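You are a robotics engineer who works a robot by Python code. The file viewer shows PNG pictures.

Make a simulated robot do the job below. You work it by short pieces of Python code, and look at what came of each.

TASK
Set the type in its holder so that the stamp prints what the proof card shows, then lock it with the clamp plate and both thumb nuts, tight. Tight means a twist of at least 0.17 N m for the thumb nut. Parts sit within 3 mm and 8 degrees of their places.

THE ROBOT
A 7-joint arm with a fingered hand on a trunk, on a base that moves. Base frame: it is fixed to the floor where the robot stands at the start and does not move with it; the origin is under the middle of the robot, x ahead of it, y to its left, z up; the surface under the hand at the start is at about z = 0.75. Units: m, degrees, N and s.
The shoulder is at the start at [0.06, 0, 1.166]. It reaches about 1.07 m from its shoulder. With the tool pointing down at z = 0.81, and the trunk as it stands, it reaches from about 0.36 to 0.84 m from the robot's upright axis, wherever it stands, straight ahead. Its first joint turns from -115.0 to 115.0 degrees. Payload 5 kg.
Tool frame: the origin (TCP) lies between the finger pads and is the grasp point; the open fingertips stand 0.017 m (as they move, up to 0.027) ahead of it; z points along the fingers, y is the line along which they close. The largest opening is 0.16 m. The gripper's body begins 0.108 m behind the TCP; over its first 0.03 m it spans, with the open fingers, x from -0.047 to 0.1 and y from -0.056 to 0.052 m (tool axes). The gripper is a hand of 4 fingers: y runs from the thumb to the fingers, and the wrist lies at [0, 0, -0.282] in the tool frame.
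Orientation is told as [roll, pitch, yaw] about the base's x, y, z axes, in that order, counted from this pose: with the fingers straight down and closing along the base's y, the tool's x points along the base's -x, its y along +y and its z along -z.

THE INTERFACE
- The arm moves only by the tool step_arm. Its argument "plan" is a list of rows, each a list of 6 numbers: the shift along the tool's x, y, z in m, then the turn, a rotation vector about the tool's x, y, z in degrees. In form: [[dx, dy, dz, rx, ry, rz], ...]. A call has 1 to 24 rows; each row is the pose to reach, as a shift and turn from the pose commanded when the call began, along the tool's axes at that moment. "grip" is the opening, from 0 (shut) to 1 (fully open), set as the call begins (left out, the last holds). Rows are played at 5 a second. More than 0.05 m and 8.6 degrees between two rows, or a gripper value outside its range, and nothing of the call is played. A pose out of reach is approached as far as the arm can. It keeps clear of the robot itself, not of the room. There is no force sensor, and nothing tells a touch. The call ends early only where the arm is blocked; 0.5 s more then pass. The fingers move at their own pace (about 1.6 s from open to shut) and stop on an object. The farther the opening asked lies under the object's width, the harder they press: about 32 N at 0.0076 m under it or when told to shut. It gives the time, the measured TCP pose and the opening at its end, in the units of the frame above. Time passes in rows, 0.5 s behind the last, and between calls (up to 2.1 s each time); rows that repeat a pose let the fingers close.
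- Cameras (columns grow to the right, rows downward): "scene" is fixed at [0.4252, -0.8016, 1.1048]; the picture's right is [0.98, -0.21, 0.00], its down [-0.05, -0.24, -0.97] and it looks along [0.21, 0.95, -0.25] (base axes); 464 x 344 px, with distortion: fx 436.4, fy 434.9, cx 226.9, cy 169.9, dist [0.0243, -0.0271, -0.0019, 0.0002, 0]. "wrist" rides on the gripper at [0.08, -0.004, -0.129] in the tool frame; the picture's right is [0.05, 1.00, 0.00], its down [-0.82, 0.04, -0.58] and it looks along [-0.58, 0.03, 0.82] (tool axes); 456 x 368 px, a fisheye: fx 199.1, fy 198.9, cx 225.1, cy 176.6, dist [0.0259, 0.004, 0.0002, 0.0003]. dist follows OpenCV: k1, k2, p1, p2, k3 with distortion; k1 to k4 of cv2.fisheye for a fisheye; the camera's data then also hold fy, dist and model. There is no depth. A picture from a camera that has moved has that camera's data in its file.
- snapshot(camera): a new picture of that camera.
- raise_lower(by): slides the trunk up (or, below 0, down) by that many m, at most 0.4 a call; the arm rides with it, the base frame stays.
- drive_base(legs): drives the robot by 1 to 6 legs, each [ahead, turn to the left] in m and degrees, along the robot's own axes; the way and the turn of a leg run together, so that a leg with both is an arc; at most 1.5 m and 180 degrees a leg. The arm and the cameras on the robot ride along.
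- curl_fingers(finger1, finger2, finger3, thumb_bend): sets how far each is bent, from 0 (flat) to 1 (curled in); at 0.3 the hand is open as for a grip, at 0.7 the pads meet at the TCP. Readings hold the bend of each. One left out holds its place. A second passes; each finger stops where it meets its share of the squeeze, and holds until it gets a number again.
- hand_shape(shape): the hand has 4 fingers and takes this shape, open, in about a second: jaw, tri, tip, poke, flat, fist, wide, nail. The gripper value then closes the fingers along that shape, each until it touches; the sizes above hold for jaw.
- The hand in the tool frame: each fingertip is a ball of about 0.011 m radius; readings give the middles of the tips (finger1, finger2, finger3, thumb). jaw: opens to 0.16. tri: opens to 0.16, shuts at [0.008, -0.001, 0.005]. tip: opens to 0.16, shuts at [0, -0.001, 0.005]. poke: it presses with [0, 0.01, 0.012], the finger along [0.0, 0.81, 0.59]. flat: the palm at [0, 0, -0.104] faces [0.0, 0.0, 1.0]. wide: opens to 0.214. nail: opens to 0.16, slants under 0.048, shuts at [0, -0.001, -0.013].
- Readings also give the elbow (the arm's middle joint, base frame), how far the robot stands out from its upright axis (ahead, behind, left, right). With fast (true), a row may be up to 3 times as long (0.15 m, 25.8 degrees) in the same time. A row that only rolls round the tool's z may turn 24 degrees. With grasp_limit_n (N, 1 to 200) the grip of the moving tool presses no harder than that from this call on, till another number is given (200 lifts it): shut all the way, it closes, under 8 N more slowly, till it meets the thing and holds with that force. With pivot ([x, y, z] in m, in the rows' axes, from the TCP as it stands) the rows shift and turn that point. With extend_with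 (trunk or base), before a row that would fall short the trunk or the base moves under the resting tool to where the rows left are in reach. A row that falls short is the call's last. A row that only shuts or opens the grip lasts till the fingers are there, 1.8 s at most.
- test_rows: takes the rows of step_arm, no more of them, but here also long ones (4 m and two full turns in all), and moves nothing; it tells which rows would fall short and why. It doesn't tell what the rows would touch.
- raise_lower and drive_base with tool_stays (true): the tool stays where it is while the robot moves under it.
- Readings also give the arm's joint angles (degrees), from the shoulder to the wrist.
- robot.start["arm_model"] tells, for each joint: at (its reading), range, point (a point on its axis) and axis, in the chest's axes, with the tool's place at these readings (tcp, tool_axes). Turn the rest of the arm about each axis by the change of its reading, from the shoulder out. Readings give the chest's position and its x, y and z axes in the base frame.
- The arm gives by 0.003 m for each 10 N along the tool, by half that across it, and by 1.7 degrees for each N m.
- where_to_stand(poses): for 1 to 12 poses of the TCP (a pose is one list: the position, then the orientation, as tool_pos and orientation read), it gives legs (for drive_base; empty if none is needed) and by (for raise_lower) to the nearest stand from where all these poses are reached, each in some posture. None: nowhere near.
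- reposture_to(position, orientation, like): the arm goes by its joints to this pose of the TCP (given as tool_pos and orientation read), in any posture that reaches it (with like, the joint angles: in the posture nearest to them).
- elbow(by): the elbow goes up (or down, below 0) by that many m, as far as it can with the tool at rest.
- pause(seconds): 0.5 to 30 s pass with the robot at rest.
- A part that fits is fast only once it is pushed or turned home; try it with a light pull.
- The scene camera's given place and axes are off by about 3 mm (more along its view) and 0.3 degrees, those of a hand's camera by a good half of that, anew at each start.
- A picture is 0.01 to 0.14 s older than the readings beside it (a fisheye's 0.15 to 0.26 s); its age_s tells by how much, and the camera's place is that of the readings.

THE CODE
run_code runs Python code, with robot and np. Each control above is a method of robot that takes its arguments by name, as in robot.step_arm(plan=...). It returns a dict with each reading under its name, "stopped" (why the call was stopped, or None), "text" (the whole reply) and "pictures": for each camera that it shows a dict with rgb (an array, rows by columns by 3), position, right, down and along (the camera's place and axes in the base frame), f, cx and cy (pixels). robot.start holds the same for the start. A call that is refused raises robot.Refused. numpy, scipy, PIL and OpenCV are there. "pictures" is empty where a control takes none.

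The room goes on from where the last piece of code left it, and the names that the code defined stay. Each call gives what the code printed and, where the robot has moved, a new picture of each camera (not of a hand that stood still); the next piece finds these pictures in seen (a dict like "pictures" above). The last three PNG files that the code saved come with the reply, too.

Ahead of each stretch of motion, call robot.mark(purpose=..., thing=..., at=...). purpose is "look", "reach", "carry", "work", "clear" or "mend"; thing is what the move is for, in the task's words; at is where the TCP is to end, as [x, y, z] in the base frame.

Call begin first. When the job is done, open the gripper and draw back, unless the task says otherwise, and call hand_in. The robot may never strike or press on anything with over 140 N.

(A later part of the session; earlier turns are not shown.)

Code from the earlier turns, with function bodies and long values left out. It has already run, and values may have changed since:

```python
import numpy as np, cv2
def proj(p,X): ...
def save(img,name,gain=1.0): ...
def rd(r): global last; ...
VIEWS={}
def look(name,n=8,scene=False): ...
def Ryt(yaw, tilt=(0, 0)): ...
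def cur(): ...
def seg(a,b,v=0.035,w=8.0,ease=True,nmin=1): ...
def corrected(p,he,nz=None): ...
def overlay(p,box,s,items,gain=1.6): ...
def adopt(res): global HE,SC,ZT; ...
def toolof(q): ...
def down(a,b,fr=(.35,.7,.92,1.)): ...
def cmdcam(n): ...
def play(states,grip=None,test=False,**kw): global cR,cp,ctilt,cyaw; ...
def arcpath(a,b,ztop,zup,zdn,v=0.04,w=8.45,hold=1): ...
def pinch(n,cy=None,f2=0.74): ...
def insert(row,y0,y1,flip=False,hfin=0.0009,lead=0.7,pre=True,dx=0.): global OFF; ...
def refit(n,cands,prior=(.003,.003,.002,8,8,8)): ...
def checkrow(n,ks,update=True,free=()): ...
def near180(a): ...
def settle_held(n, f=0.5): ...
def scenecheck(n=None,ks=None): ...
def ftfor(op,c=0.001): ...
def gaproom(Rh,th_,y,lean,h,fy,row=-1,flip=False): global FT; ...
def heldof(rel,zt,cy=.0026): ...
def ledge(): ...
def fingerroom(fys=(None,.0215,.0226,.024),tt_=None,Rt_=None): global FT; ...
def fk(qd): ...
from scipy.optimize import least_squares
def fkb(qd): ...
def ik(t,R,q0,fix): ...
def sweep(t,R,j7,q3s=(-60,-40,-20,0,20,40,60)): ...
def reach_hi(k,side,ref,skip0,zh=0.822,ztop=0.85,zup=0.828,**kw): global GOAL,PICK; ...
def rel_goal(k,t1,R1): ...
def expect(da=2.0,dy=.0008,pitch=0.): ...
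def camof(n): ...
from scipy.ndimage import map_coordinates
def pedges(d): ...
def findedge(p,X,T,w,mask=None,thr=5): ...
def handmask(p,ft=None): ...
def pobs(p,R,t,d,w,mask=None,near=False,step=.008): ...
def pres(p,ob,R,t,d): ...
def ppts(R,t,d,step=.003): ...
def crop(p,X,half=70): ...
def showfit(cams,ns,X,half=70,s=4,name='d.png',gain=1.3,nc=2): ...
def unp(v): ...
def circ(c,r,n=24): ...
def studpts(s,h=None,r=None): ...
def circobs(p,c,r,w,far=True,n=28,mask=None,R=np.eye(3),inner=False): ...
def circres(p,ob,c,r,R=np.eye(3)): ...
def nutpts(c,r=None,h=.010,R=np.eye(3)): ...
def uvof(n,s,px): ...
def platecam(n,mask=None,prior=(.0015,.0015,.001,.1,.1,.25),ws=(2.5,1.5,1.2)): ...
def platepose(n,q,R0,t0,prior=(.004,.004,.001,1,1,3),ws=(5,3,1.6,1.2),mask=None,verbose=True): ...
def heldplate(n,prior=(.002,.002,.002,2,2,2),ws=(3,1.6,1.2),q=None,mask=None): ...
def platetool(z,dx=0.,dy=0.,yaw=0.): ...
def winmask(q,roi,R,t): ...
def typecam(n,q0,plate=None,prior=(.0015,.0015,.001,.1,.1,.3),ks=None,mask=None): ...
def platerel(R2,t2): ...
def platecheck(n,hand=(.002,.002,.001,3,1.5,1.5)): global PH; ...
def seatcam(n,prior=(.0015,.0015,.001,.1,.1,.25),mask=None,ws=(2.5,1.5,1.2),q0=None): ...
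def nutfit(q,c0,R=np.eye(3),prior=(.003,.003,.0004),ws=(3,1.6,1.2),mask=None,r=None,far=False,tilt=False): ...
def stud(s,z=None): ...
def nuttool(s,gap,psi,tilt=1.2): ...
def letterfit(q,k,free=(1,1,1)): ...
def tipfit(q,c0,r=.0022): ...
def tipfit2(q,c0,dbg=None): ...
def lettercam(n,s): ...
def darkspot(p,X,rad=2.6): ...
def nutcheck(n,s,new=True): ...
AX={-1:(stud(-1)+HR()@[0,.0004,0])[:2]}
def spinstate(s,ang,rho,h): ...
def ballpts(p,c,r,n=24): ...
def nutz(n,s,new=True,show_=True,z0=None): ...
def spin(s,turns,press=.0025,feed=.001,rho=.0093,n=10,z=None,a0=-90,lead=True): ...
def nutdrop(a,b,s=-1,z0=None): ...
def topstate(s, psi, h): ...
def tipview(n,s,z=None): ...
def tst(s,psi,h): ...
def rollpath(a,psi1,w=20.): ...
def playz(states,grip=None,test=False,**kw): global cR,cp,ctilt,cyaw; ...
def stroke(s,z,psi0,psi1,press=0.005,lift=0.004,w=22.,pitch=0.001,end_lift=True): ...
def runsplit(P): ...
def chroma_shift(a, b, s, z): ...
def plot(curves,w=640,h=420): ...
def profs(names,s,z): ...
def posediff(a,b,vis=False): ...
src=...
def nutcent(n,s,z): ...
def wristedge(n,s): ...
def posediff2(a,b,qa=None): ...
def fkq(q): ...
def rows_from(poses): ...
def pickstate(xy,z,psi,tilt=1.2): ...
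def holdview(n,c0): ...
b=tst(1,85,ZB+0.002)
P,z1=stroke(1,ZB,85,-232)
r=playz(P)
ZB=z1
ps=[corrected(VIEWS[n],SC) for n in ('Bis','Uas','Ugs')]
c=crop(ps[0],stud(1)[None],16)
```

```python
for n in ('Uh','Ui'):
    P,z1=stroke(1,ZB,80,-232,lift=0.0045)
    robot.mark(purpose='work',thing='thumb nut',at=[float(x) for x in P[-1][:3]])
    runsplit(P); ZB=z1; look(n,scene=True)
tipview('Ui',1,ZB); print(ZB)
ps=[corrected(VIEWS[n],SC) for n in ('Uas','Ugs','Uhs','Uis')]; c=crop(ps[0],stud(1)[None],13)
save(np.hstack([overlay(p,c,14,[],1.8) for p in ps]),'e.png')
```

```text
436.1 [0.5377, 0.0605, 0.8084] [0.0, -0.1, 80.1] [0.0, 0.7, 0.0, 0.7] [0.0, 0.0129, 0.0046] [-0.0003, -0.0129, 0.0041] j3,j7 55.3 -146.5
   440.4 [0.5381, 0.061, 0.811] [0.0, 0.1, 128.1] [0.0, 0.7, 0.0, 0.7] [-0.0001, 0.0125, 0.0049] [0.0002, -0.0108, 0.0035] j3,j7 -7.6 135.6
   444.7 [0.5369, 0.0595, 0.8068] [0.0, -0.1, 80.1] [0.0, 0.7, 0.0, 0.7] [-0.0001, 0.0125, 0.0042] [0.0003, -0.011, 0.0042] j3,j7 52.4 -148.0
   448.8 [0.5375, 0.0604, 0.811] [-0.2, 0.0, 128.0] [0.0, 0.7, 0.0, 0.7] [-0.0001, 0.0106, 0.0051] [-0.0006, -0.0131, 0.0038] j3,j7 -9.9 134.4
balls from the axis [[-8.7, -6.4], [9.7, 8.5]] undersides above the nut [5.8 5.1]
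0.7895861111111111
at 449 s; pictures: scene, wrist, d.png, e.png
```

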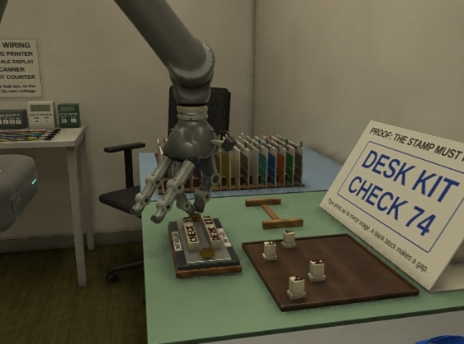

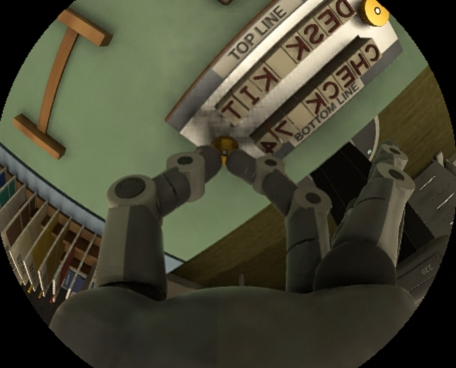

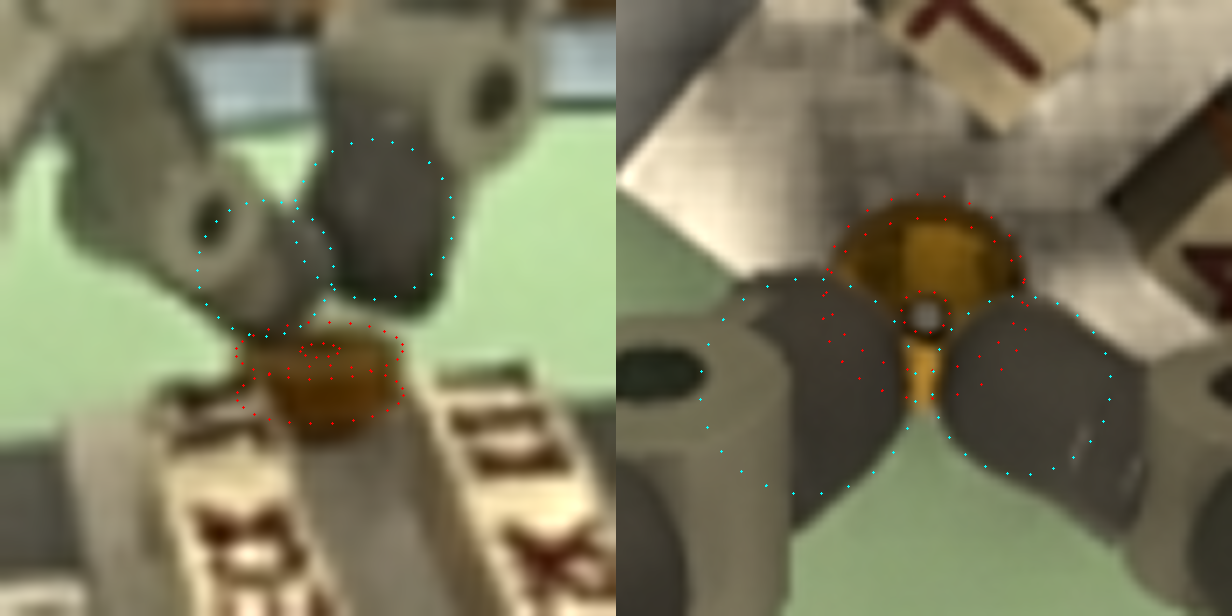

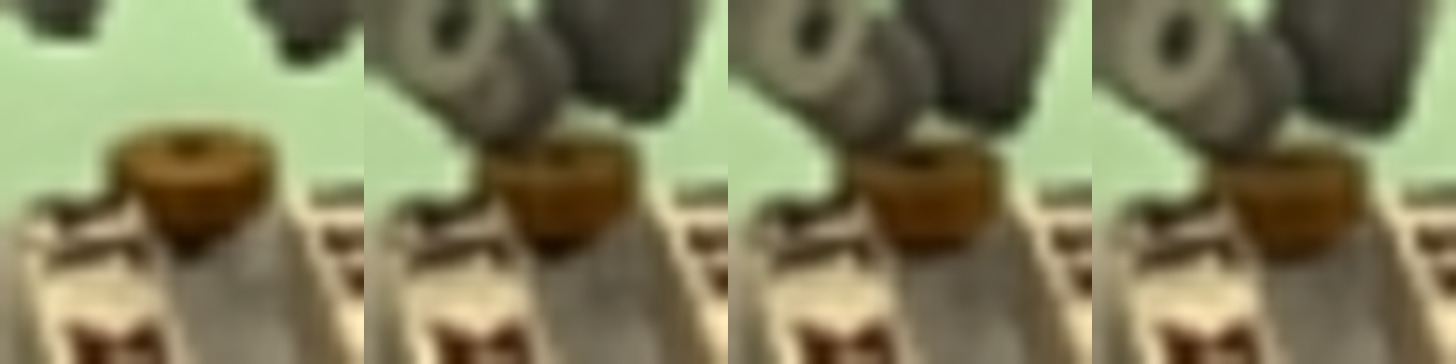

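```python
P,z1=stroke(1,ZB,80,-232,lift=0.0045)
robot.mark(purpose='work',thing='thumb nut',at=[float(x) for x in P[-1][:3]])
runsplit(P); ZB=z1; look('Uj',scene=True)
tipview('Uj',1,ZB); print(ZB)
def nutcentB(n,z=0.789):
    p=corrected(VIEWS[n+'s'],SC); v=np.r_[AX[1],0]-p['position']; v[2]=0; v/=np.linalg.norm(v); e=np.cross(v,[0,0,1.]); zs=np.arange(z-.021,z+.012,.0001); im=p['rgb'].astype(float); out=[]; cur_=[]
    for off in np.arange(0,.0111,.001):
        uv=proj(p,np.r_[AX[1],0]+e*off+np.outer(zs,[0,0,1])); G=np.array([map_coordinates(im[...,c],[uv[:,1],uv[:,0]],order=1) for c in range(3)])
        r=G[2]/(G[0]+G[1])*2; w=np.clip((0.74-r)/(0.74-0.40),0,1); mid=zs<z-.005; w2=np.clip((G[0]/G[1]-.93)/(1.2-.93),0,1)
        out.append(((-.005-w[mid].sum()*1e-4)*1e3,(-.005+w2[~mid].sum()*1e-4)*1e3))
    return np.array(out)
for n in ('Ua','Ug','Uh','Ui','Uj'):
    o=nutcentB(n); print(n,'bottom centre %.2f right %.2f top %.2f'%(o[:5,0].mean(),o[6:,0].mean(),o[3:10,1].mean()))
ps=[corrected(VIEWS[n],SC) for n in ('Ugs','Uhs','Uis','Ujs')]; c=crop(ps[0],stud(1)[None],13)
save(np.hstack([overlay(p,c,14,[],1.8) for p in ps]),'e.png')
```

```text
452.7 [0.5388, 0.0586, 0.8058] [0.0, 0.1, 80.2] [0.0, 0.7, 0.0, 0.7] [0.0001, 0.0108, 0.0042] [-0.0006, -0.0131, 0.0038] j3,j7 48.2 -150.4
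   457.0 [0.5386, 0.0597, 0.8106] [-0.1, -0.3, 127.9] [0.0, 0.7, 0.0, 0.7] [0.0001, 0.0108, 0.0042] [-0.0002, -0.0115, 0.0052] j3,j7 -14.6 132.0
balls from the axis [[-8.7, -6.7], [8.6, 7.2]] undersides above the nut [6.7 3.7]
0.7887194444444444
Ua bottom centre -12.62 right -7.80 top 5.65
Ug bottom centre -13.51 right -9.54 top 5.14
Uh bottom centre -13.90 right -11.05 top 5.92
Ui bottom centre -14.64 right -11.56 top 4.01
Uj bottom centre -15.27 right -12.61 top 4.44
at 457 s; pictures: scene, wrist, d.png, e.png
```

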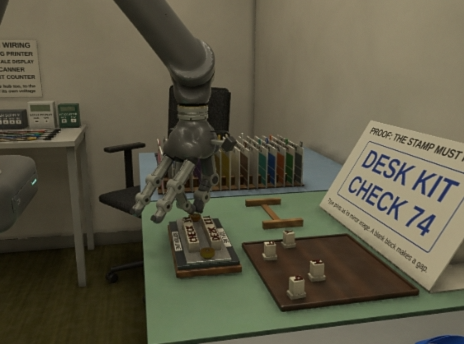

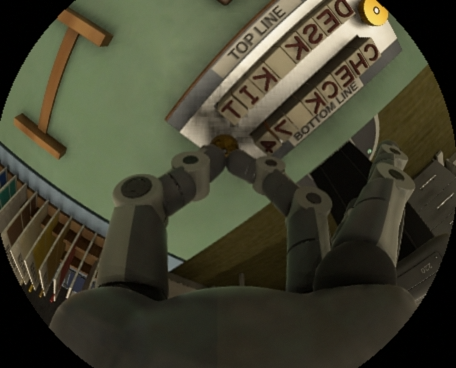

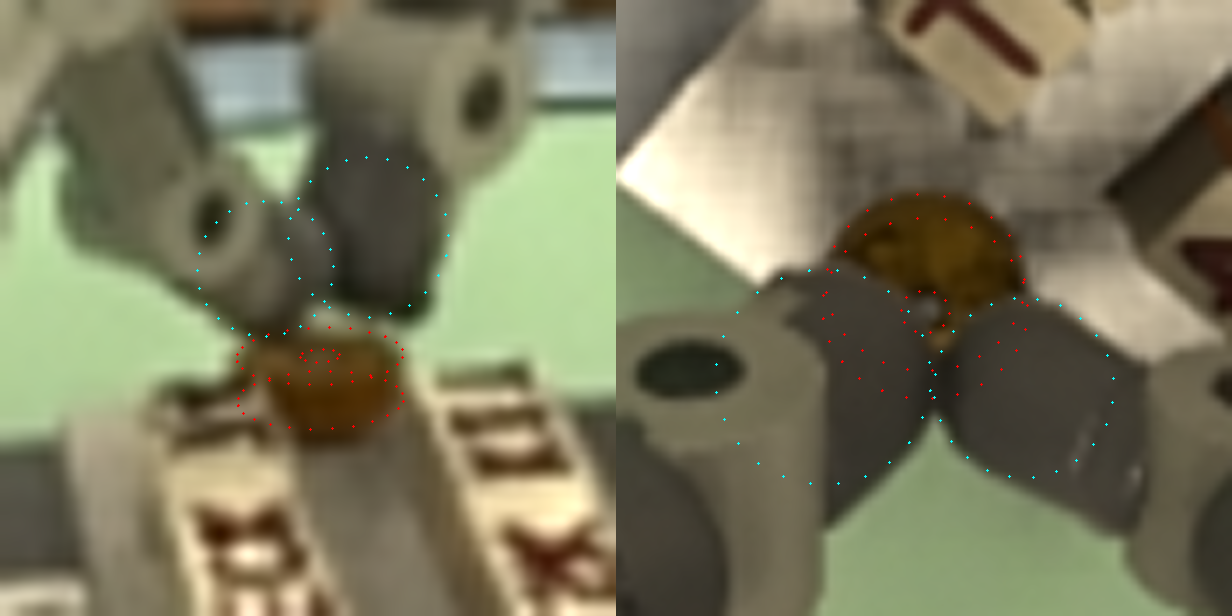

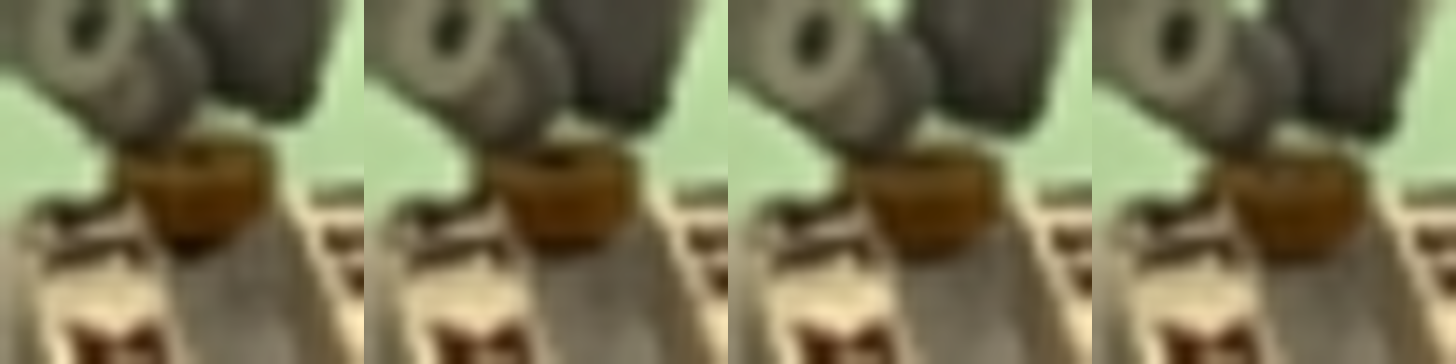

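```python
P,z1=stroke(1,ZB,80,-232,end_lift=False); P=np.vstack([P,P[-1],P[-1],P[-1]])
robot.mark(purpose='work',thing='thumb nut',at=[float(x) for x in P[-1][:3]])
runsplit(P); ZB=z1; look('Uk',scene=True)
d=tst(1,-232,ZB+.004); r=playz(np.vstack([seg(cur(),d,v=0.005,ease=False),d,d,d])); print(last['t'],last['tool_pos'],last['orientation'],last['fingertips'])
look('Ul',scene=True); posediff('Uk','Ul')
for n in ('Ui','Uj','Ul'):
    o=nutcentB(n); print(n,'bottom centre %.2f right %.2f top %.2f'%(o[:5,0].mean(),o[6:,0].mean(),o[3:10,1].mean()))
c=np.array([180,120,275,190]); save(np.hstack([overlay(cmdcam(n),c,7,[],1.6) for n in('Uk','Ul')]),'d.png')
ps=[corrected(VIEWS[n],SC) for n in ('Uis','Ujs','Uks','Uls')]; c=crop(ps[0],stud(1)[None],13)
save(np.hstack([overlay(p,c,14,[],1.8) for p in ps]),'e.png')
```

```text
461.3 [0.5383, 0.0603, 0.8037] [-0.1, 0.1, 80.2] [0.0, 0.7, 0.0, 0.69] [0.0001, 0.0108, 0.0042] [-0.0003, -0.0126, 0.0047] j3,j7 44.7 -151.7
   465.8 [0.539, 0.0598, 0.8043] [0.0, 0.0, 128.2] [0.0, 0.7, 0.0, 0.71] [0.0001, 0.0108, 0.0042] [-0.0005, -0.0118, 0.0035] j3,j7 -17.7 130.5
466.9 [0.539, 0.0612, 0.8086] [0.3, -0.1, 128.1] [[0.0296, 0.1268, -0.0168], [0.0001, 0.0108, 0.0042], [-0.0303, 0.1264, -0.016], [-0.0004, -0.0134, 0.0037]]
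Uk Ul 246 shift mm [-0.17  0.9   4.02] turn deg [-0.254  0.349 -0.096] +- [0.016 0.026 0.004]
Ui bottom centre -14.64 right -11.56 top 4.01
Uj bottom centre -15.27 right -12.61 top 4.44
Ul bottom centre -16.09 right -13.63 top 2.34
at 467 s; pictures: scene, wrist, d.png, e.png
```

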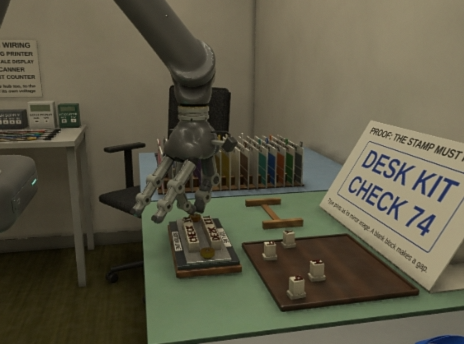

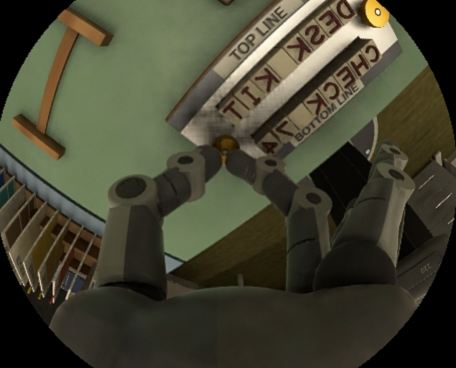

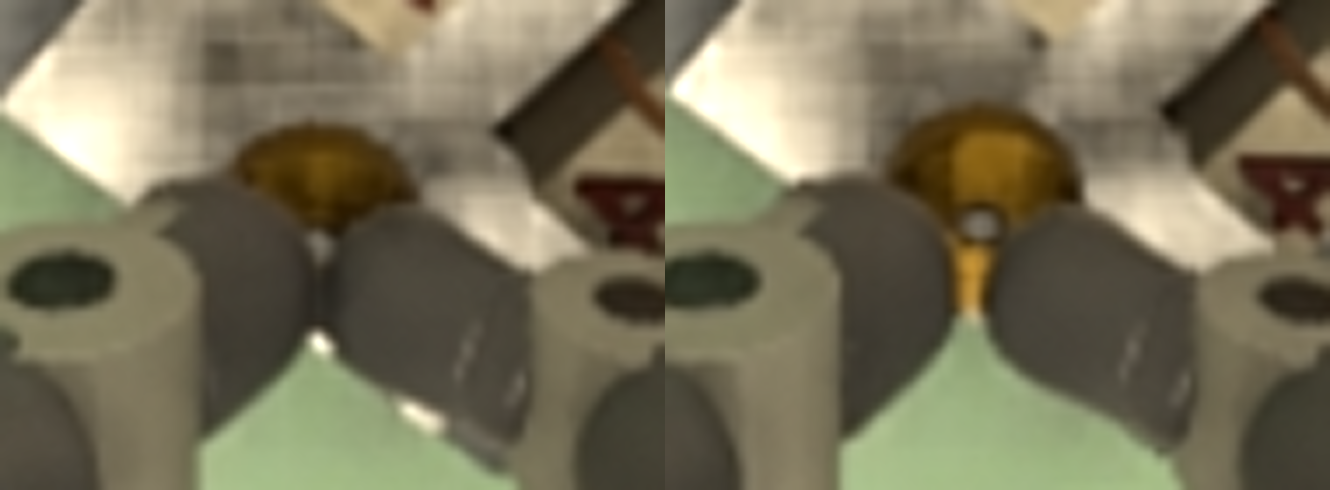

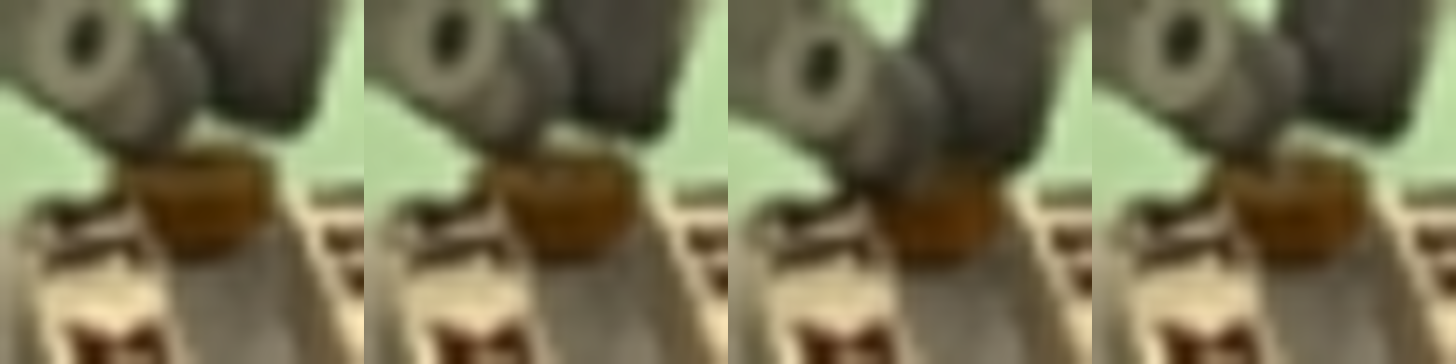

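```python
def measured_stroke(s,z,psi0,psi1,n1,n2,press=0.005):
    P,z1=stroke(s,z,psi0,psi1,press=press,end_lift=False); P=np.vstack([P,P[-1],P[-1],P[-1]])
    robot.mark(purpose='work',thing='thumb nut',at=[float(x) for x in P[-1][:3]])
    runsplit(P); look(n1,scene=True)
    d=tst(s,psi1,z1+.004); r=playz(np.vstack([seg(cur(),d,v=0.005,ease=False),d,d,d])); print(last['t'],last['tool_pos'],last['orientation'],last['fingertips'])
    look(n2,scene=True); posediff(n1,n2)
    c=np.array([180,120,275,190]); save(np.hstack([overlay(cmdcam(n),c,7,[],1.6) for n in(n1,n2)]),'d.png'); return z1
ZB=measured_stroke(1,ZB,80,-232,'Um','Un'); print(ZB)
for n in ('Ui','Uj','Ul','Un'):
    o=nutcentB(n); print(n,'bottom centre %.2f right %.2f top %.2f'%(o[:5,0].mean(),o[6:,0].mean(),o[3:10,1].mean()))
ps=[corrected(VIEWS[n],SC) for n in ('Uis','Ujs','Uls','Uns')]; c=crop(ps[0],stud(1)[None],13)
save(np.hstack([overlay(p,c,14,[],1.8) for p in ps]),'e.png')
```

```text
470.8 [0.5384, 0.0591, 0.804] [-0.2, 0.1, 80.0] [0.0, 0.7, 0.0, 0.7] [0.0001, 0.0108, 0.0042] [-0.0004, -0.0134, 0.0037] j3,j7 42.2 -152.9
   475.3 [0.5387, 0.0606, 0.8038] [-0.5, 0.2, 128.0] [0.0, 0.71, 0.0, 0.71] [0.0001, 0.01, 0.0038] [-0.0001, -0.0114, 0.0035] j3,j7 -22.3 128.5
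476.4 [0.5377, 0.06, 0.8076] [-0.2, 0.1, 127.9] [[0.0296, 0.1268, -0.0168], [-0.0002, 0.0101, 0.0039], [-0.0303, 0.1264, -0.016], [0.0004, -0.0136, 0.0051]]
Um Un 235 shift mm [-0.95 -0.54  4.46] turn deg [-0.188  0.326 -0.111] +- [0.016 0.03  0.004]
0.786986111111111
Ui bottom centre -14.64 right -11.56 top 4.01
Uj bottom centre -15.27 right -12.61 top 4.44
Ul bottom centre -16.09 right -13.63 top 2.34
Un bottom centre -16.06 right -13.68 top 3.12
at 476 s; pictures: scene, wrist, d.png, e.png
```

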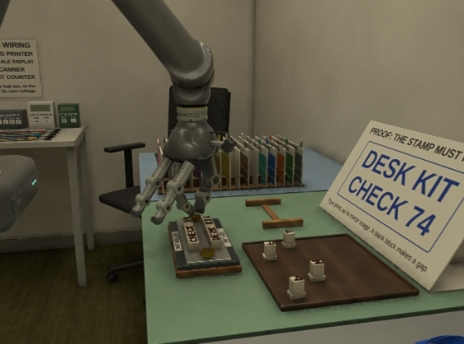

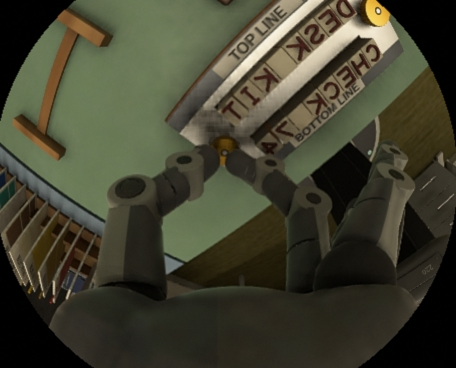

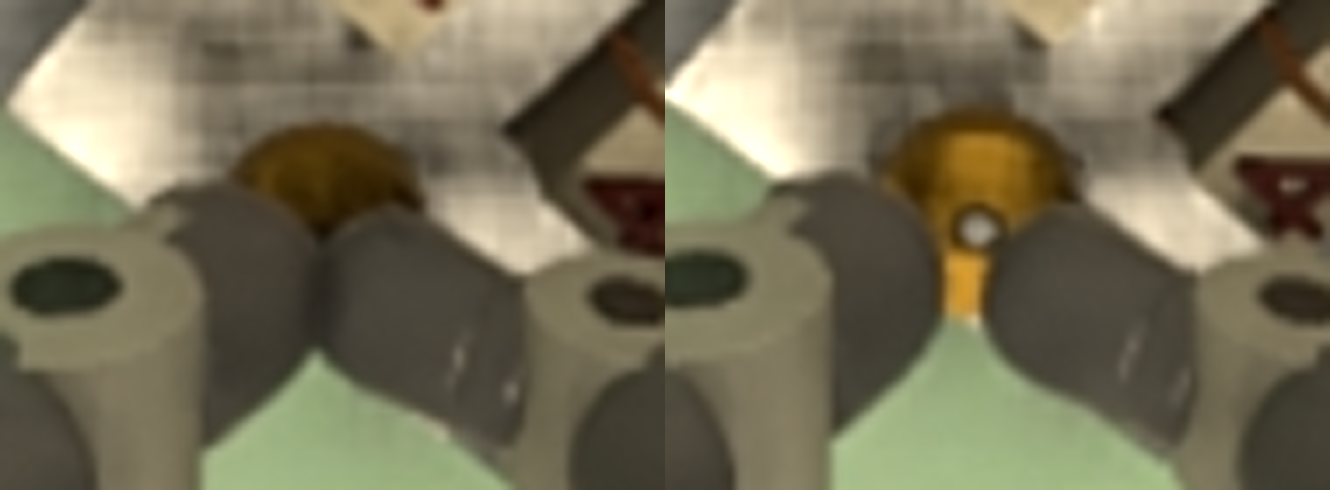

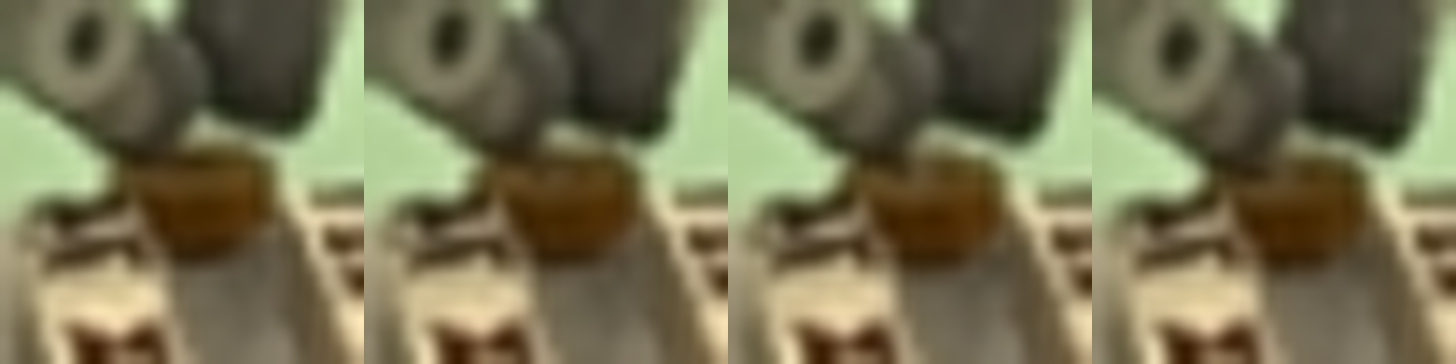

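```python
ZB=0.7879
a=cur(); g=tst(1,-75,0); g[2]=0.7975
robot.mark(purpose='work',thing='thumb nut',at=[float(x) for x in g[:3]])
a2=a.copy(); a2[2]+=0.002
r=playz(np.vstack([a2,rollpath(a2,-75,w=23.5)])); a=cur()
P=np.array([a+(g-a)*f for f in(.05,.2,.5,.8,1,1,1,1)])
r=playz(P,grip=0.21,grasp_limit_n=25)
print(last['t'],last['tool_pos'],last['orientation'],last['fingertips'],last['opening'],last['shape'])
look('Va',scene=True); tipview('Va',1,ZB)
q=cmdcam('Va'); t1,R1=toolof(q); c2,_=nutfit(q,np.r_[AX[1],ZB],far=True,prior=(.003,.003,.0001)); print('nut in tool',np.round(R1.T@(c2-t1)*1e3,2))
```

```text
481.0 [0.5401, 0.0587, 0.7956] [0.2, 0.0, -75.1] [[0.0298, 0.1252, -0.0147], [-0.0007, 0.0266, 0.006], [-0.0303, 0.1246, -0.0146], [-0.0001, -0.0297, 0.0039]] 0.0329 tip
balls from the axis [[25.6, 6.2], [-29.0, -7.8]] undersides above the nut [-7.6 -7.5]
nut [0.5369 0.0599 0.7879] d [-0.45  0.15 -0.01] [-0.  0.] 22 9 mad 0.16
nut in tool [ 0.19 -0.11  8.41]
at 481 s; pictures: scene, wrist, d.png
```

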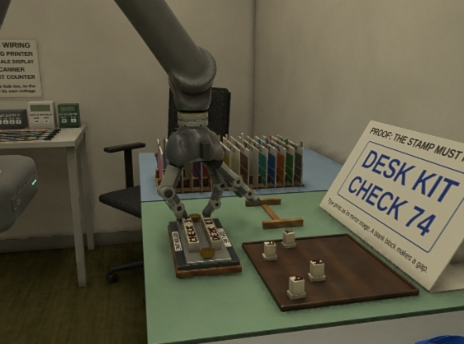

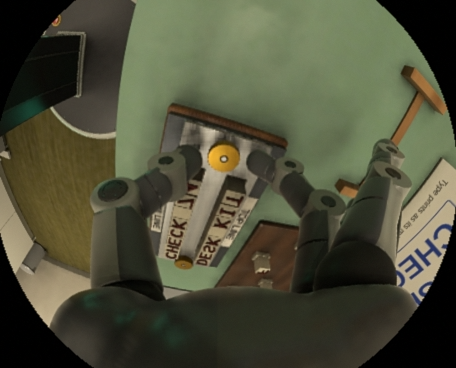

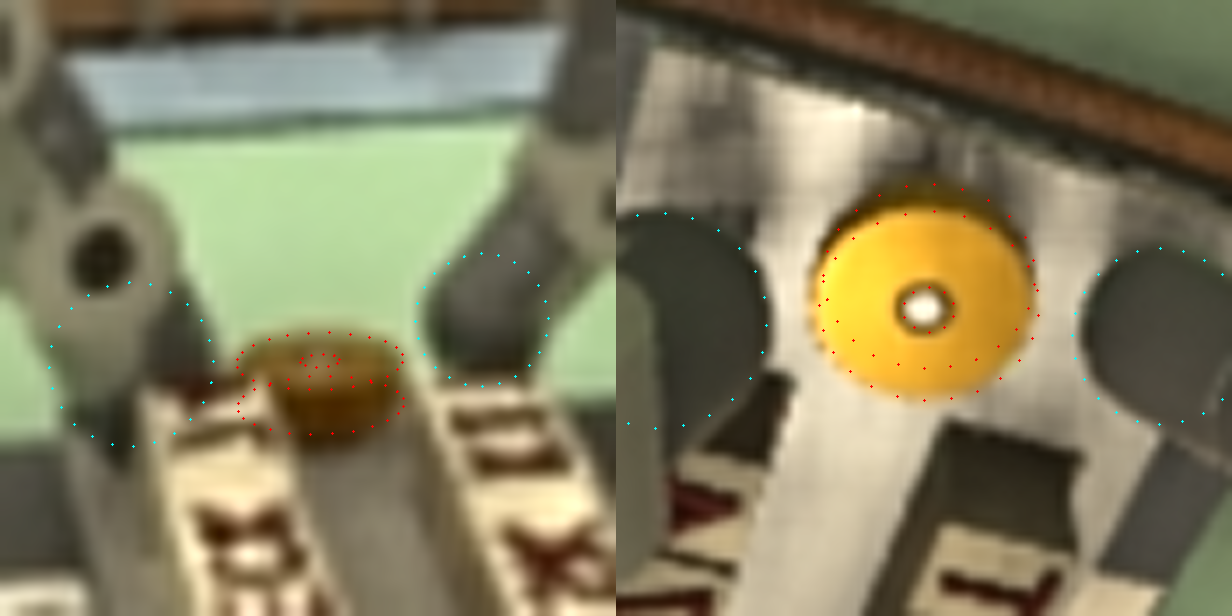

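```python
a=cur(); b=a.copy(); b[2]-=0.0038
r=playz([a,a,a+(b-a)*.4,a+(b-a)*.8,b,b],grip=0.0,grasp_limit_n=25)
print(last['t'],last['tool_pos'],last['orientation'],last['fingertips'],last['opening'])
look('Vb',scene=True)
c=b.copy(); c[3]=-113
r=playz(np.vstack([seg(b,c,w=6),c,c,c]))
print(last['t'],last['tool_pos'],last['orientation'],last['fingertips'],last['opening'])
look('Vc',scene=True); tipview('Vc',1,ZB)
cc=np.array([175,125,275,195]); save(np.hstack([overlay(cmdcam(n),cc,7,[],1.4) for n in('Vb','Vc')]),'e.png')
```

```text
483.3 [0.5408, 0.0602, 0.8006] [0.6, -0.1, -75.2] [[0.0306, 0.0985, 0.0033], [0.0, 0.011, 0.0036], [-0.0308, 0.0972, 0.0039], [0.0002, -0.0132, 0.001]] 0.0154
485.8 [0.5414, 0.0585, 0.8015] [0.2, 0.1, -112.4] [[0.0296, 0.0946, 0.0042], [0.0, 0.011, 0.0036], [-0.0308, 0.0946, 0.0048], [0.0, -0.0134, 0.001]] 0.0152
balls from the axis [[9.8, -4.3], [-12.6, 5.2]] undersides above the nut [-9.  -8.4]
at 486 s; pictures: scene, wrist, d.png, e.png
```

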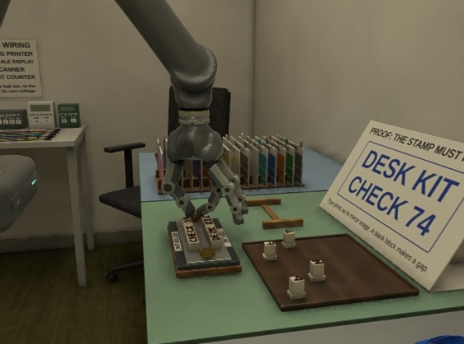

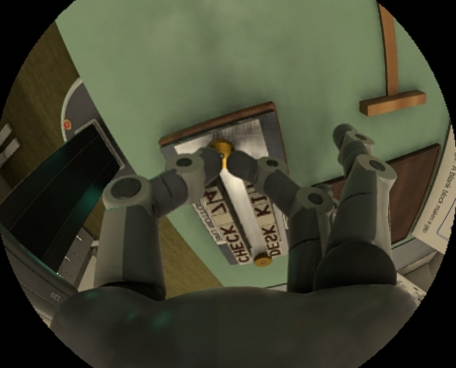

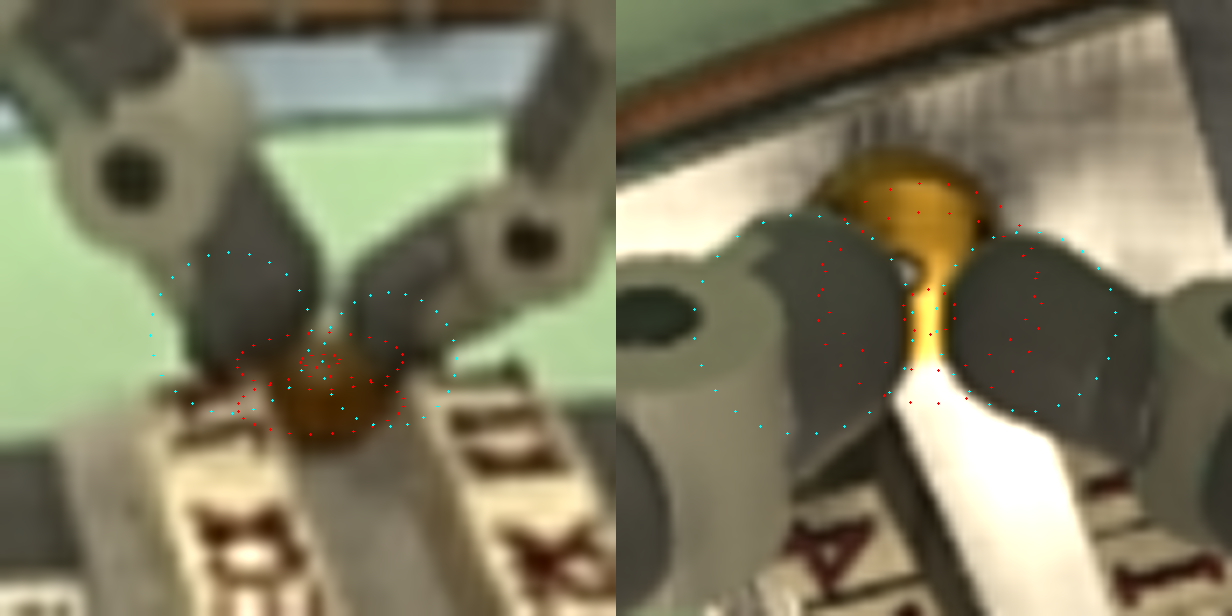

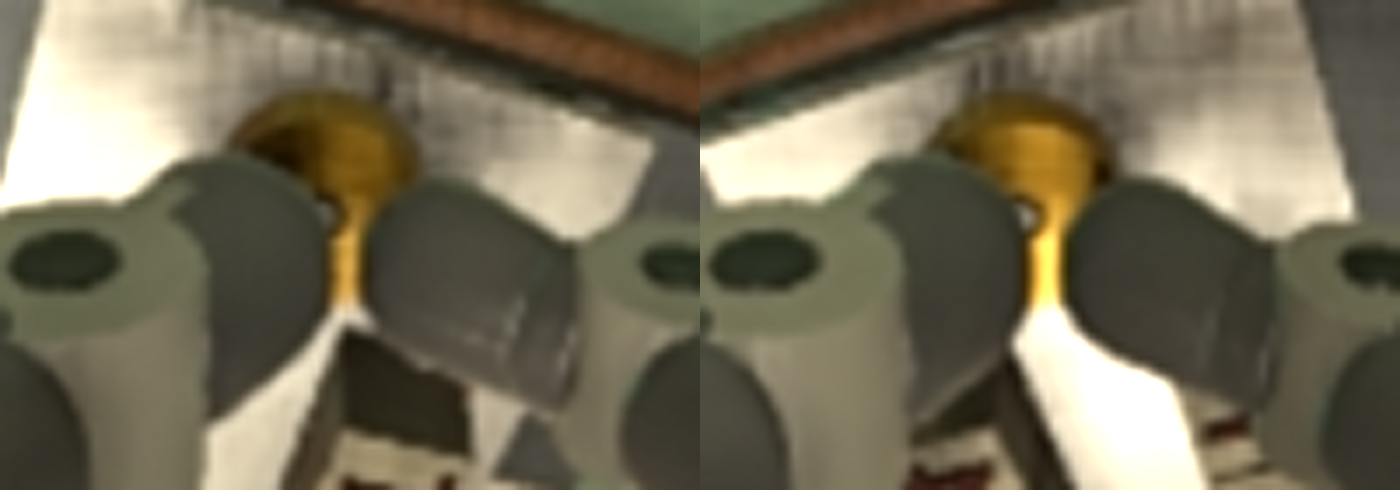

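```python
a=cur(); b=a.copy(); b[2]+=0.0085; c=b.copy(); c[2]+=0.0075
robot.mark(purpose='clear',thing='thumb nut',at=[float(x) for x in c[:3]])
r=playz([a+(b-a)*.5,b]); print(last['t'],last['tool_pos'],last['orientation'],last['fingertips'],last['opening'])
r=playz([b+(c-b)*.5,c,c,c,c],grip=0.10); print(last['t'],last['tool_pos'],last['orientation'],last['fingertips'],last['opening'])
look('Vd',scene=True); tipview('Vd',1,ZB)
posediff('Vc','Vd'); posediff('Va','Vb');
for n in ('Ul','Un','Va','Vd'):
    o=nutcentB(n); print(n,'bottom centre %.2f right %.2f top %.2f'%(o[:5,0].mean(),o[6:,0].mean(),o[3:10,1].mean()))
```

```text
486.6 [0.5406, 0.0579, 0.8012] [0.4, 0.0, -112.6] [[0.0296, 0.0946, 0.0042], [-0.0005, 0.0109, 0.0043], [-0.0308, 0.0946, 0.0048], [-0.0003, -0.0131, 0.0018]] 0.013
487.7 [0.5399, 0.0609, 0.8085] [0.0, 0.0, -112.9] [[0.0301, 0.1236, -0.0142], [-0.0003, 0.0174, 0.007], [-0.0294, 0.1249, -0.0154], [0.0004, -0.0212, 0.0039]] 0.016
balls from the axis [[15.6, -7.1], [-19.7, 8.7]] undersides above the nut [3.6 4.7]
Vc Vd 54 shift mm [-7.2   6.64 15.18] turn deg [-0.405 -0.662 -0.493] +- [0.02  0.042 0.014]
Va Vb 29 shift mm [2.61 0.48 4.44] turn deg [ 0.029 -0.24  -0.041] +- [0.027 0.023 0.013]
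Ul bottom centre -16.09 right -13.63 top 2.34
Un bottom centre -16.06 right -13.68 top 3.12
Va bottom centre -15.76 right -12.96 top 1.85
Vd bottom centre -15.05 right -10.60 top 1.16
at 488 s; pictures: scene, wrist, d.png
```

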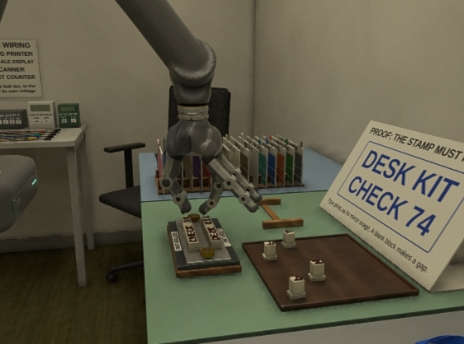

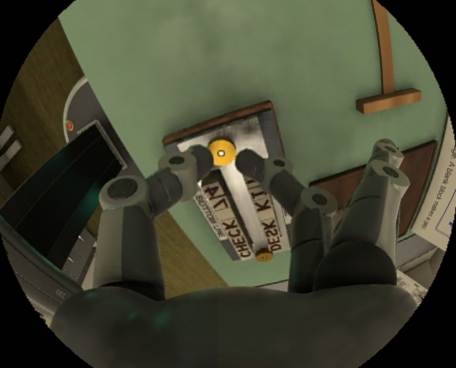

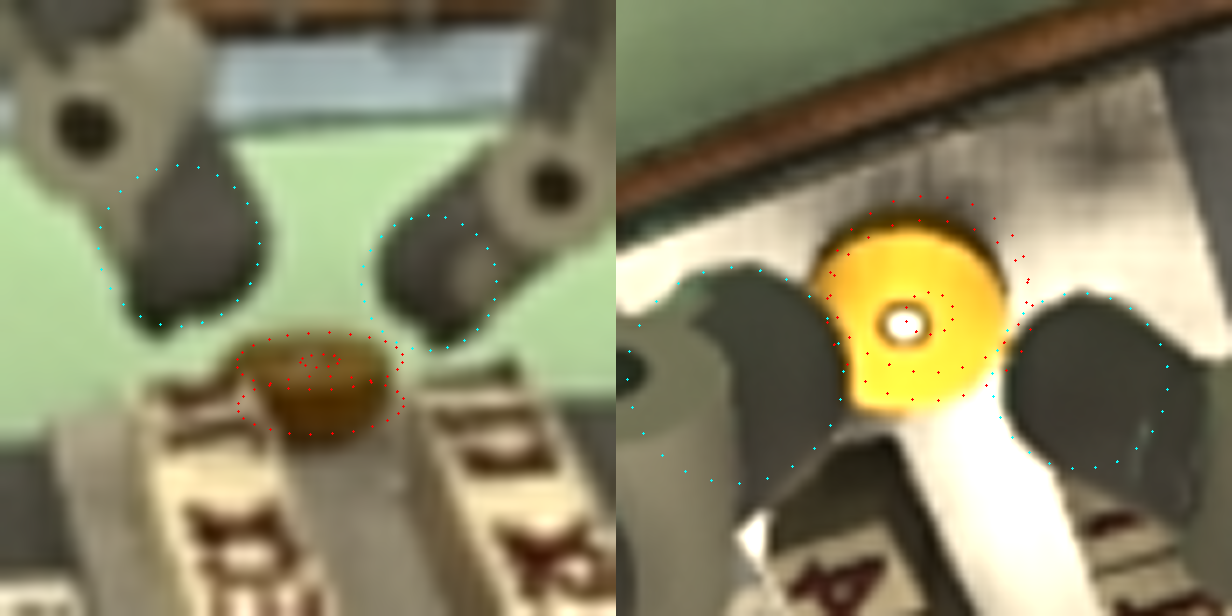

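```python
src2=src.replace("pts=cv2.goodFeaturesToTrack","cv2.fillConvexPoly(m,cv2.convexHull(np.round(proj(qa,np.array([HP['t']+HR()@[x_,y_,z_] for x_ in(-.062,.062) for y_ in np.linspace(-.118,.118,7) for z_ in(-.022,.025)]))).astype(np.int32)),0); pts=cv2.goodFeaturesToTrack").replace('maxLevel=2','maxLevel=3').replace('def posediff','def posediff3').replace('300,.02,5','400,.008,4')
exec(src2)
posediff3('Vc','Vd'); u,v,ont,rr,A2=DBG
im=cv2.resize(np.clip(VIEWS['Vc']['rgb'],0,255).astype(np.uint8),None,fx=2.2,fy=2.2,interpolation=cv2.INTER_CUBIC)
for a_,b_,o_,e_ in zip(u,v,ont,rr[:2*len(u)].reshape(-1,2)):
    p0=(a_+.5)*2.2; p1=p0+(b_-a_)*6; cv2.line(im,tuple(p0.astype(int)),tuple(p1.astype(int)),(255,0,0) if np.linalg.norm(e_)>3 else (0,255,0) if o_ else (0,255,255),1); cv2.circle(im,tuple(p0.astype(int)),2,(255,255,255))
save(im,'e.png')
names=('Tbs','Tos','Bis','Uns','Vas','Vbs','Vcs','Vds'); G=lambda n:cv2.cvtColor(np.clip(VIEWS[n]['rgb'],0,255).astype(np.float32),cv2.COLOR_RGB2GRAY)
def shift(a,b,box):
    x0,y0,x1,y1=box; Y,X=np.mgrid[y0:y1,x0:x1].astype(float); A=G(a)[y0:y1,x0:x1]; B=G(b)
    return np.round(least_squares(lambda u:(map_coordinates(B,[Y+u[1],X+u[0]],order=3)*u[2]+u[3]-A).ravel(),[0.01,0.01,1,0],loss='soft_l1',f_scale=3).x[:2],2)
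for n in names: print(n,'near right corner',shift('Bis',n,(230,260,248,278)),'near left',shift('Bis',n,(170,266,186,282)),'left label',shift('Bis',n,(166,228,184,252)))
ps=[corrected(VIEWS[n],SC) for n in ('Vas','Vds')]; g=[cv2.resize(np.clip(G(n)[195:290,155:260]*1.5,0,255).astype(np.uint8),None,fx=8,fy=8,interpolation=cv2.INTER_CUBIC) for n in('Vas','Vds')]; save(np.dstack([g[0],g[1],g[1]]),'d.png')
```

```text
Vc Vd 75 shift mm [-1.06  2.26  9.04] turn deg [ 0.143  0.11  -0.539] +- [0.03  0.046 0.021]
Tbs near right corner [0.02 0.09] near left [-0.    0.03] left label [ 0.01 -0.09]
Tos near right corner [0.07 0.11] near left [0.07 0.08] left label [-0.01 -0.11]
Bis near right corner [0. 0.] near left [0. 0.] left label [0. 0.]
Uns near right corner [0.01 0.01] near left [0.01 0.01] left label [-0.    0.01]
Vas near right corner [0.01 0.01] near left [0.01 0.02] left label [0.01 0.01]
Vbs near right corner [ 0.   -0.02] near left [0.01 0.01] left label [-0.11  0.02]
Vcs near right corner [ 0.01 -0.01] near left [-0.01  0.04] left label [-0.08  0.08]
Vds near right corner [-0.   -0.09] near left [0.01 0.01] left label [-0.39  0.04]
at 488 s; pictures: e.png, d.png
```

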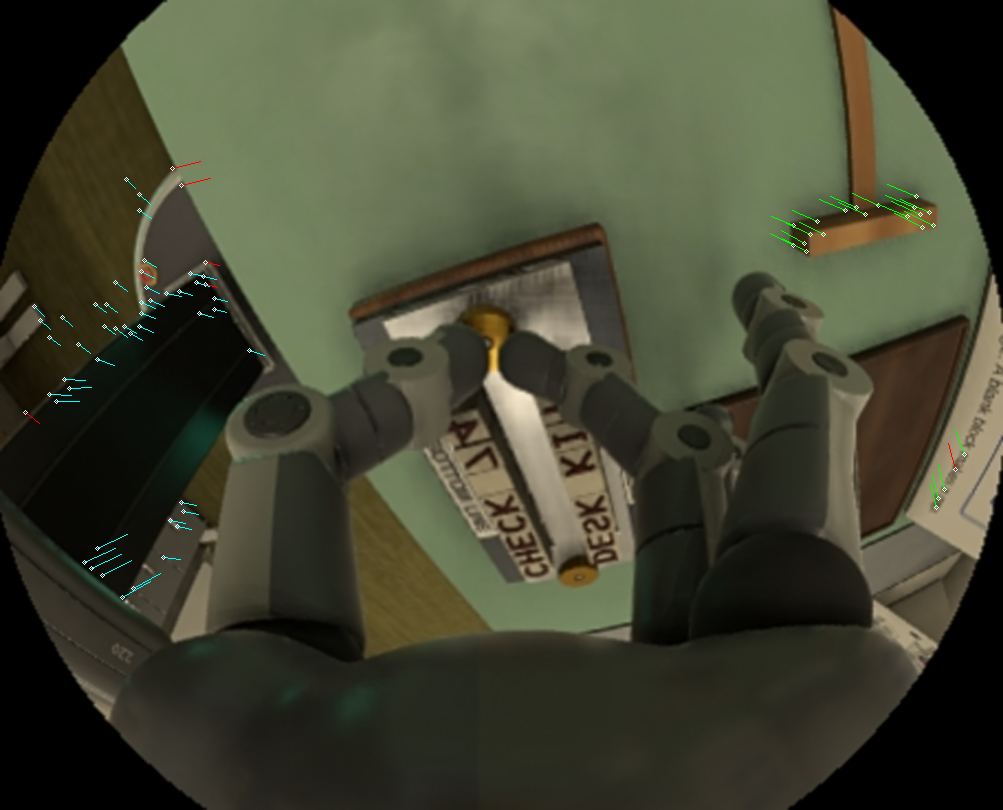

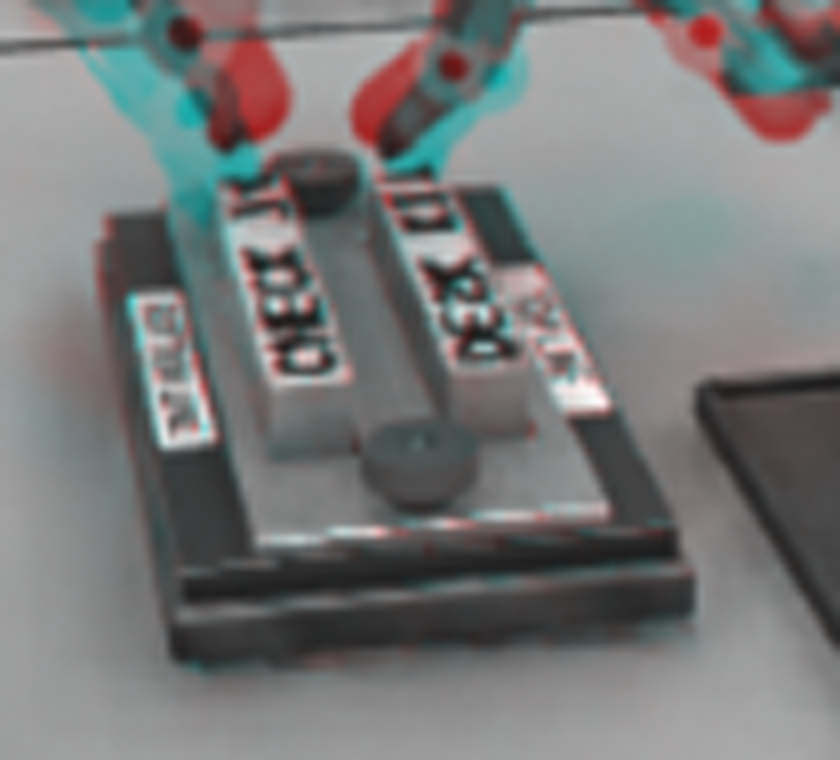

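```python
TC2=np.array([0,-0.0025,0]); ADJ=np.array([-0.0005,-0.0002,0,0,0,0]); ZA=0.7879
def gst(s,psi,z):
    g=tst(s,psi,0); g[2]=z; return g
b=gst(-1,-238,0.8075)
P=arcpath(cur(),b,0.828,0.822,0.820,v=0.03,w=8.3,hold=2); print(len(P)); print(np.round(P[:,:4],3)); print(play(P,test=True)['text'])
robot.mark(purpose='reach',thing='thumb nut',at=[float(x) for x in gst(-1,-238,0.801)[:3]])
r=play(P,grip=0.06,grasp_limit_n=25); print(last['t'],last['tool_pos'],last['orientation'],last['fingertips'],last['opening'],last['joint angles'])
look('Wa',scene=True); tipview('Wa',-1,ZA)
```

```text
24
[[   0.538    0.061    0.822 -113.   ]
 [   0.538    0.057    0.826 -115.578]
 [   0.538    0.05     0.828 -120.812]
 [   0.538    0.039    0.828 -128.625]
 [   0.537    0.028    0.828 -136.438]
 [   0.537    0.017    0.828 -144.25 ]
 [   0.537    0.006    0.828 -152.062]
 [   0.536   -0.005    0.828 -159.875]
 [   0.536   -0.016    0.828 -167.688]
 [   0.536   -0.027    0.828 -175.5  ]
 [   0.535   -0.039    0.828 -183.312]
 [   0.535   -0.05     0.828 -191.125]
 [   0.535   -0.061    0.828 -198.938]
 [   0.534   -0.072    0.828 -206.75 ]
 [   0.534   -0.083    0.828 -214.562]
 [   0.534   -0.094    0.828 -222.375]
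 [   0.533   -0.105    0.828 -230.188]
 [   0.533   -0.112    0.826 -235.422]
 [   0.533   -0.116    0.82  -238.   ]
 [   0.533   -0.116    0.816 -238.   ]
 [   0.533   -0.116    0.81  -238.   ]
 [   0.533   -0.116    0.808 -238.   ]
 [   0.533   -0.116    0.808 -238.   ]
 [   0.533   -0.116    0.808 -238.   ]]
every row is in reach
fingertips at the last pose, as now bent (base frame): [[0.444, -0.208, 0.82], [0.518, -0.127, 0.8], [0.411, -0.158, 0.821], [0.551, -0.106, 0.802]]
492.6 [0.535, -0.1173, 0.8059] [0.0, -0.2, 122.1] [[0.03, 0.123, -0.0132], [0.0003, 0.0153, 0.0054], [-0.0294, 0.1249, -0.0154], [0.0005, -0.0175, 0.0038]] 0.0092 [-9.0, 19.9, -27.9, 123.8, 2.7, 46.0, 106.9]
balls from the axis [[-15.4, -9.9], [12.5, 7.3]] undersides above the nut [3.  2.6]
at 493 s; pictures: scene, wrist, d.png
```

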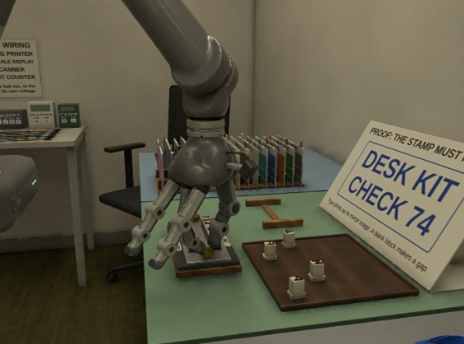

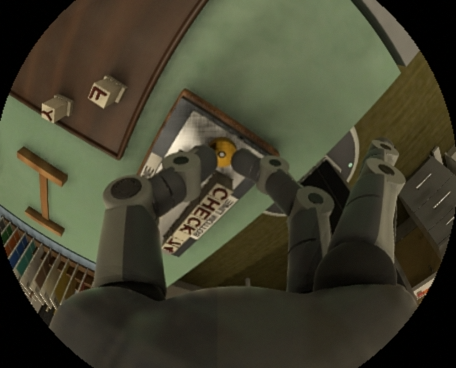

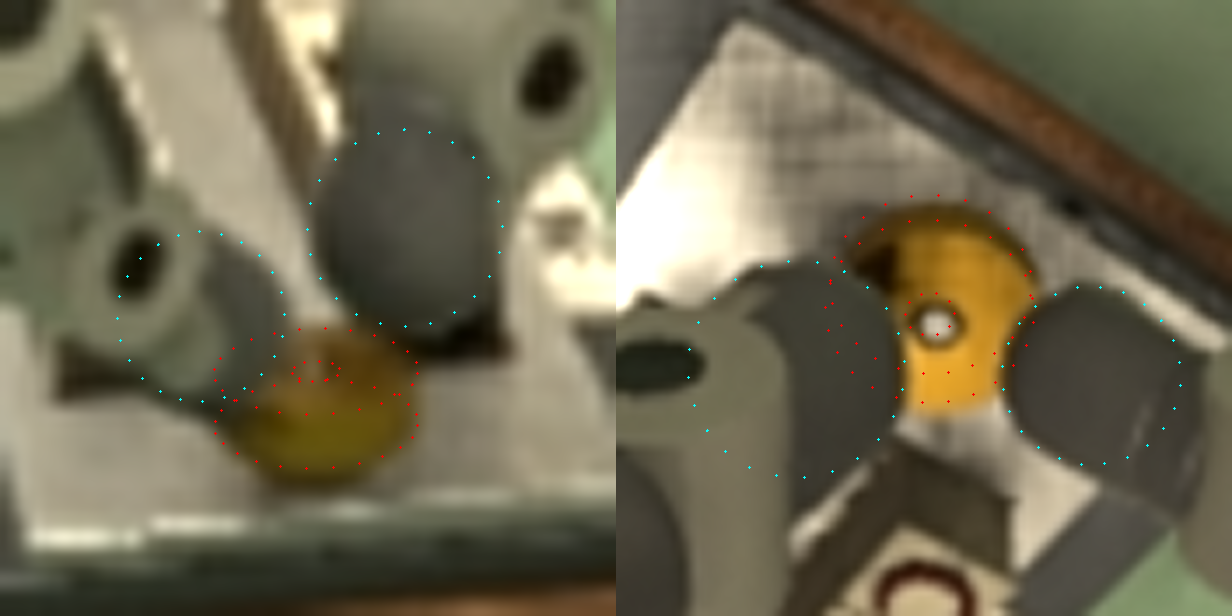

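```python
R=Ryt(-238); ADJ[:2]+=R[:2,0]*-0.0011+R[:2,1]*0.0006
a=cur(); b=gst(-1,-238,0.8005); c=gst(-1,-238,0.7945)
robot.mark(purpose='work',thing='thumb nut',at=[float(x) for x in gst(-1,-275,0.7945)[:3]])
r=playz(down(a,b,fr=(.5,1.))); print(last['t'],last['tool_pos'],last['orientation'],last['fingertips'],last['opening'])
r=playz([b+(c-b)*f for f in(.3,.65,1,1)],grip=0.0,grasp_limit_n=25); print(last['t'],last['tool_pos'],last['orientation'],last['fingertips'],last['opening'])
look('Wb',scene=True); tipview('Wb',-1,ZA)
```

```text
493.3 [0.5334, -0.1171, 0.8016] [-0.2, -0.1, 122.3] [[0.03, 0.123, -0.0132], [0.0003, 0.0153, 0.0054], [-0.0294, 0.1249, -0.0154], [-0.0001, -0.0171, 0.0041]] 0.0103
494.6 [0.5341, -0.1151, 0.8028] [-0.7, 0.2, 122.3] [[0.0296, 0.1194, -0.0104], [0.0003, 0.0172, 0.006], [-0.0302, 0.1215, -0.0119], [-0.0002, -0.0145, 0.0035]] 0.0086
balls from the axis [[-18.1, -10.3], [8.5, 6.9]] undersides above the nut [-10.6 -10.1]
at 495 s; pictures: scene, wrist, d.png
```

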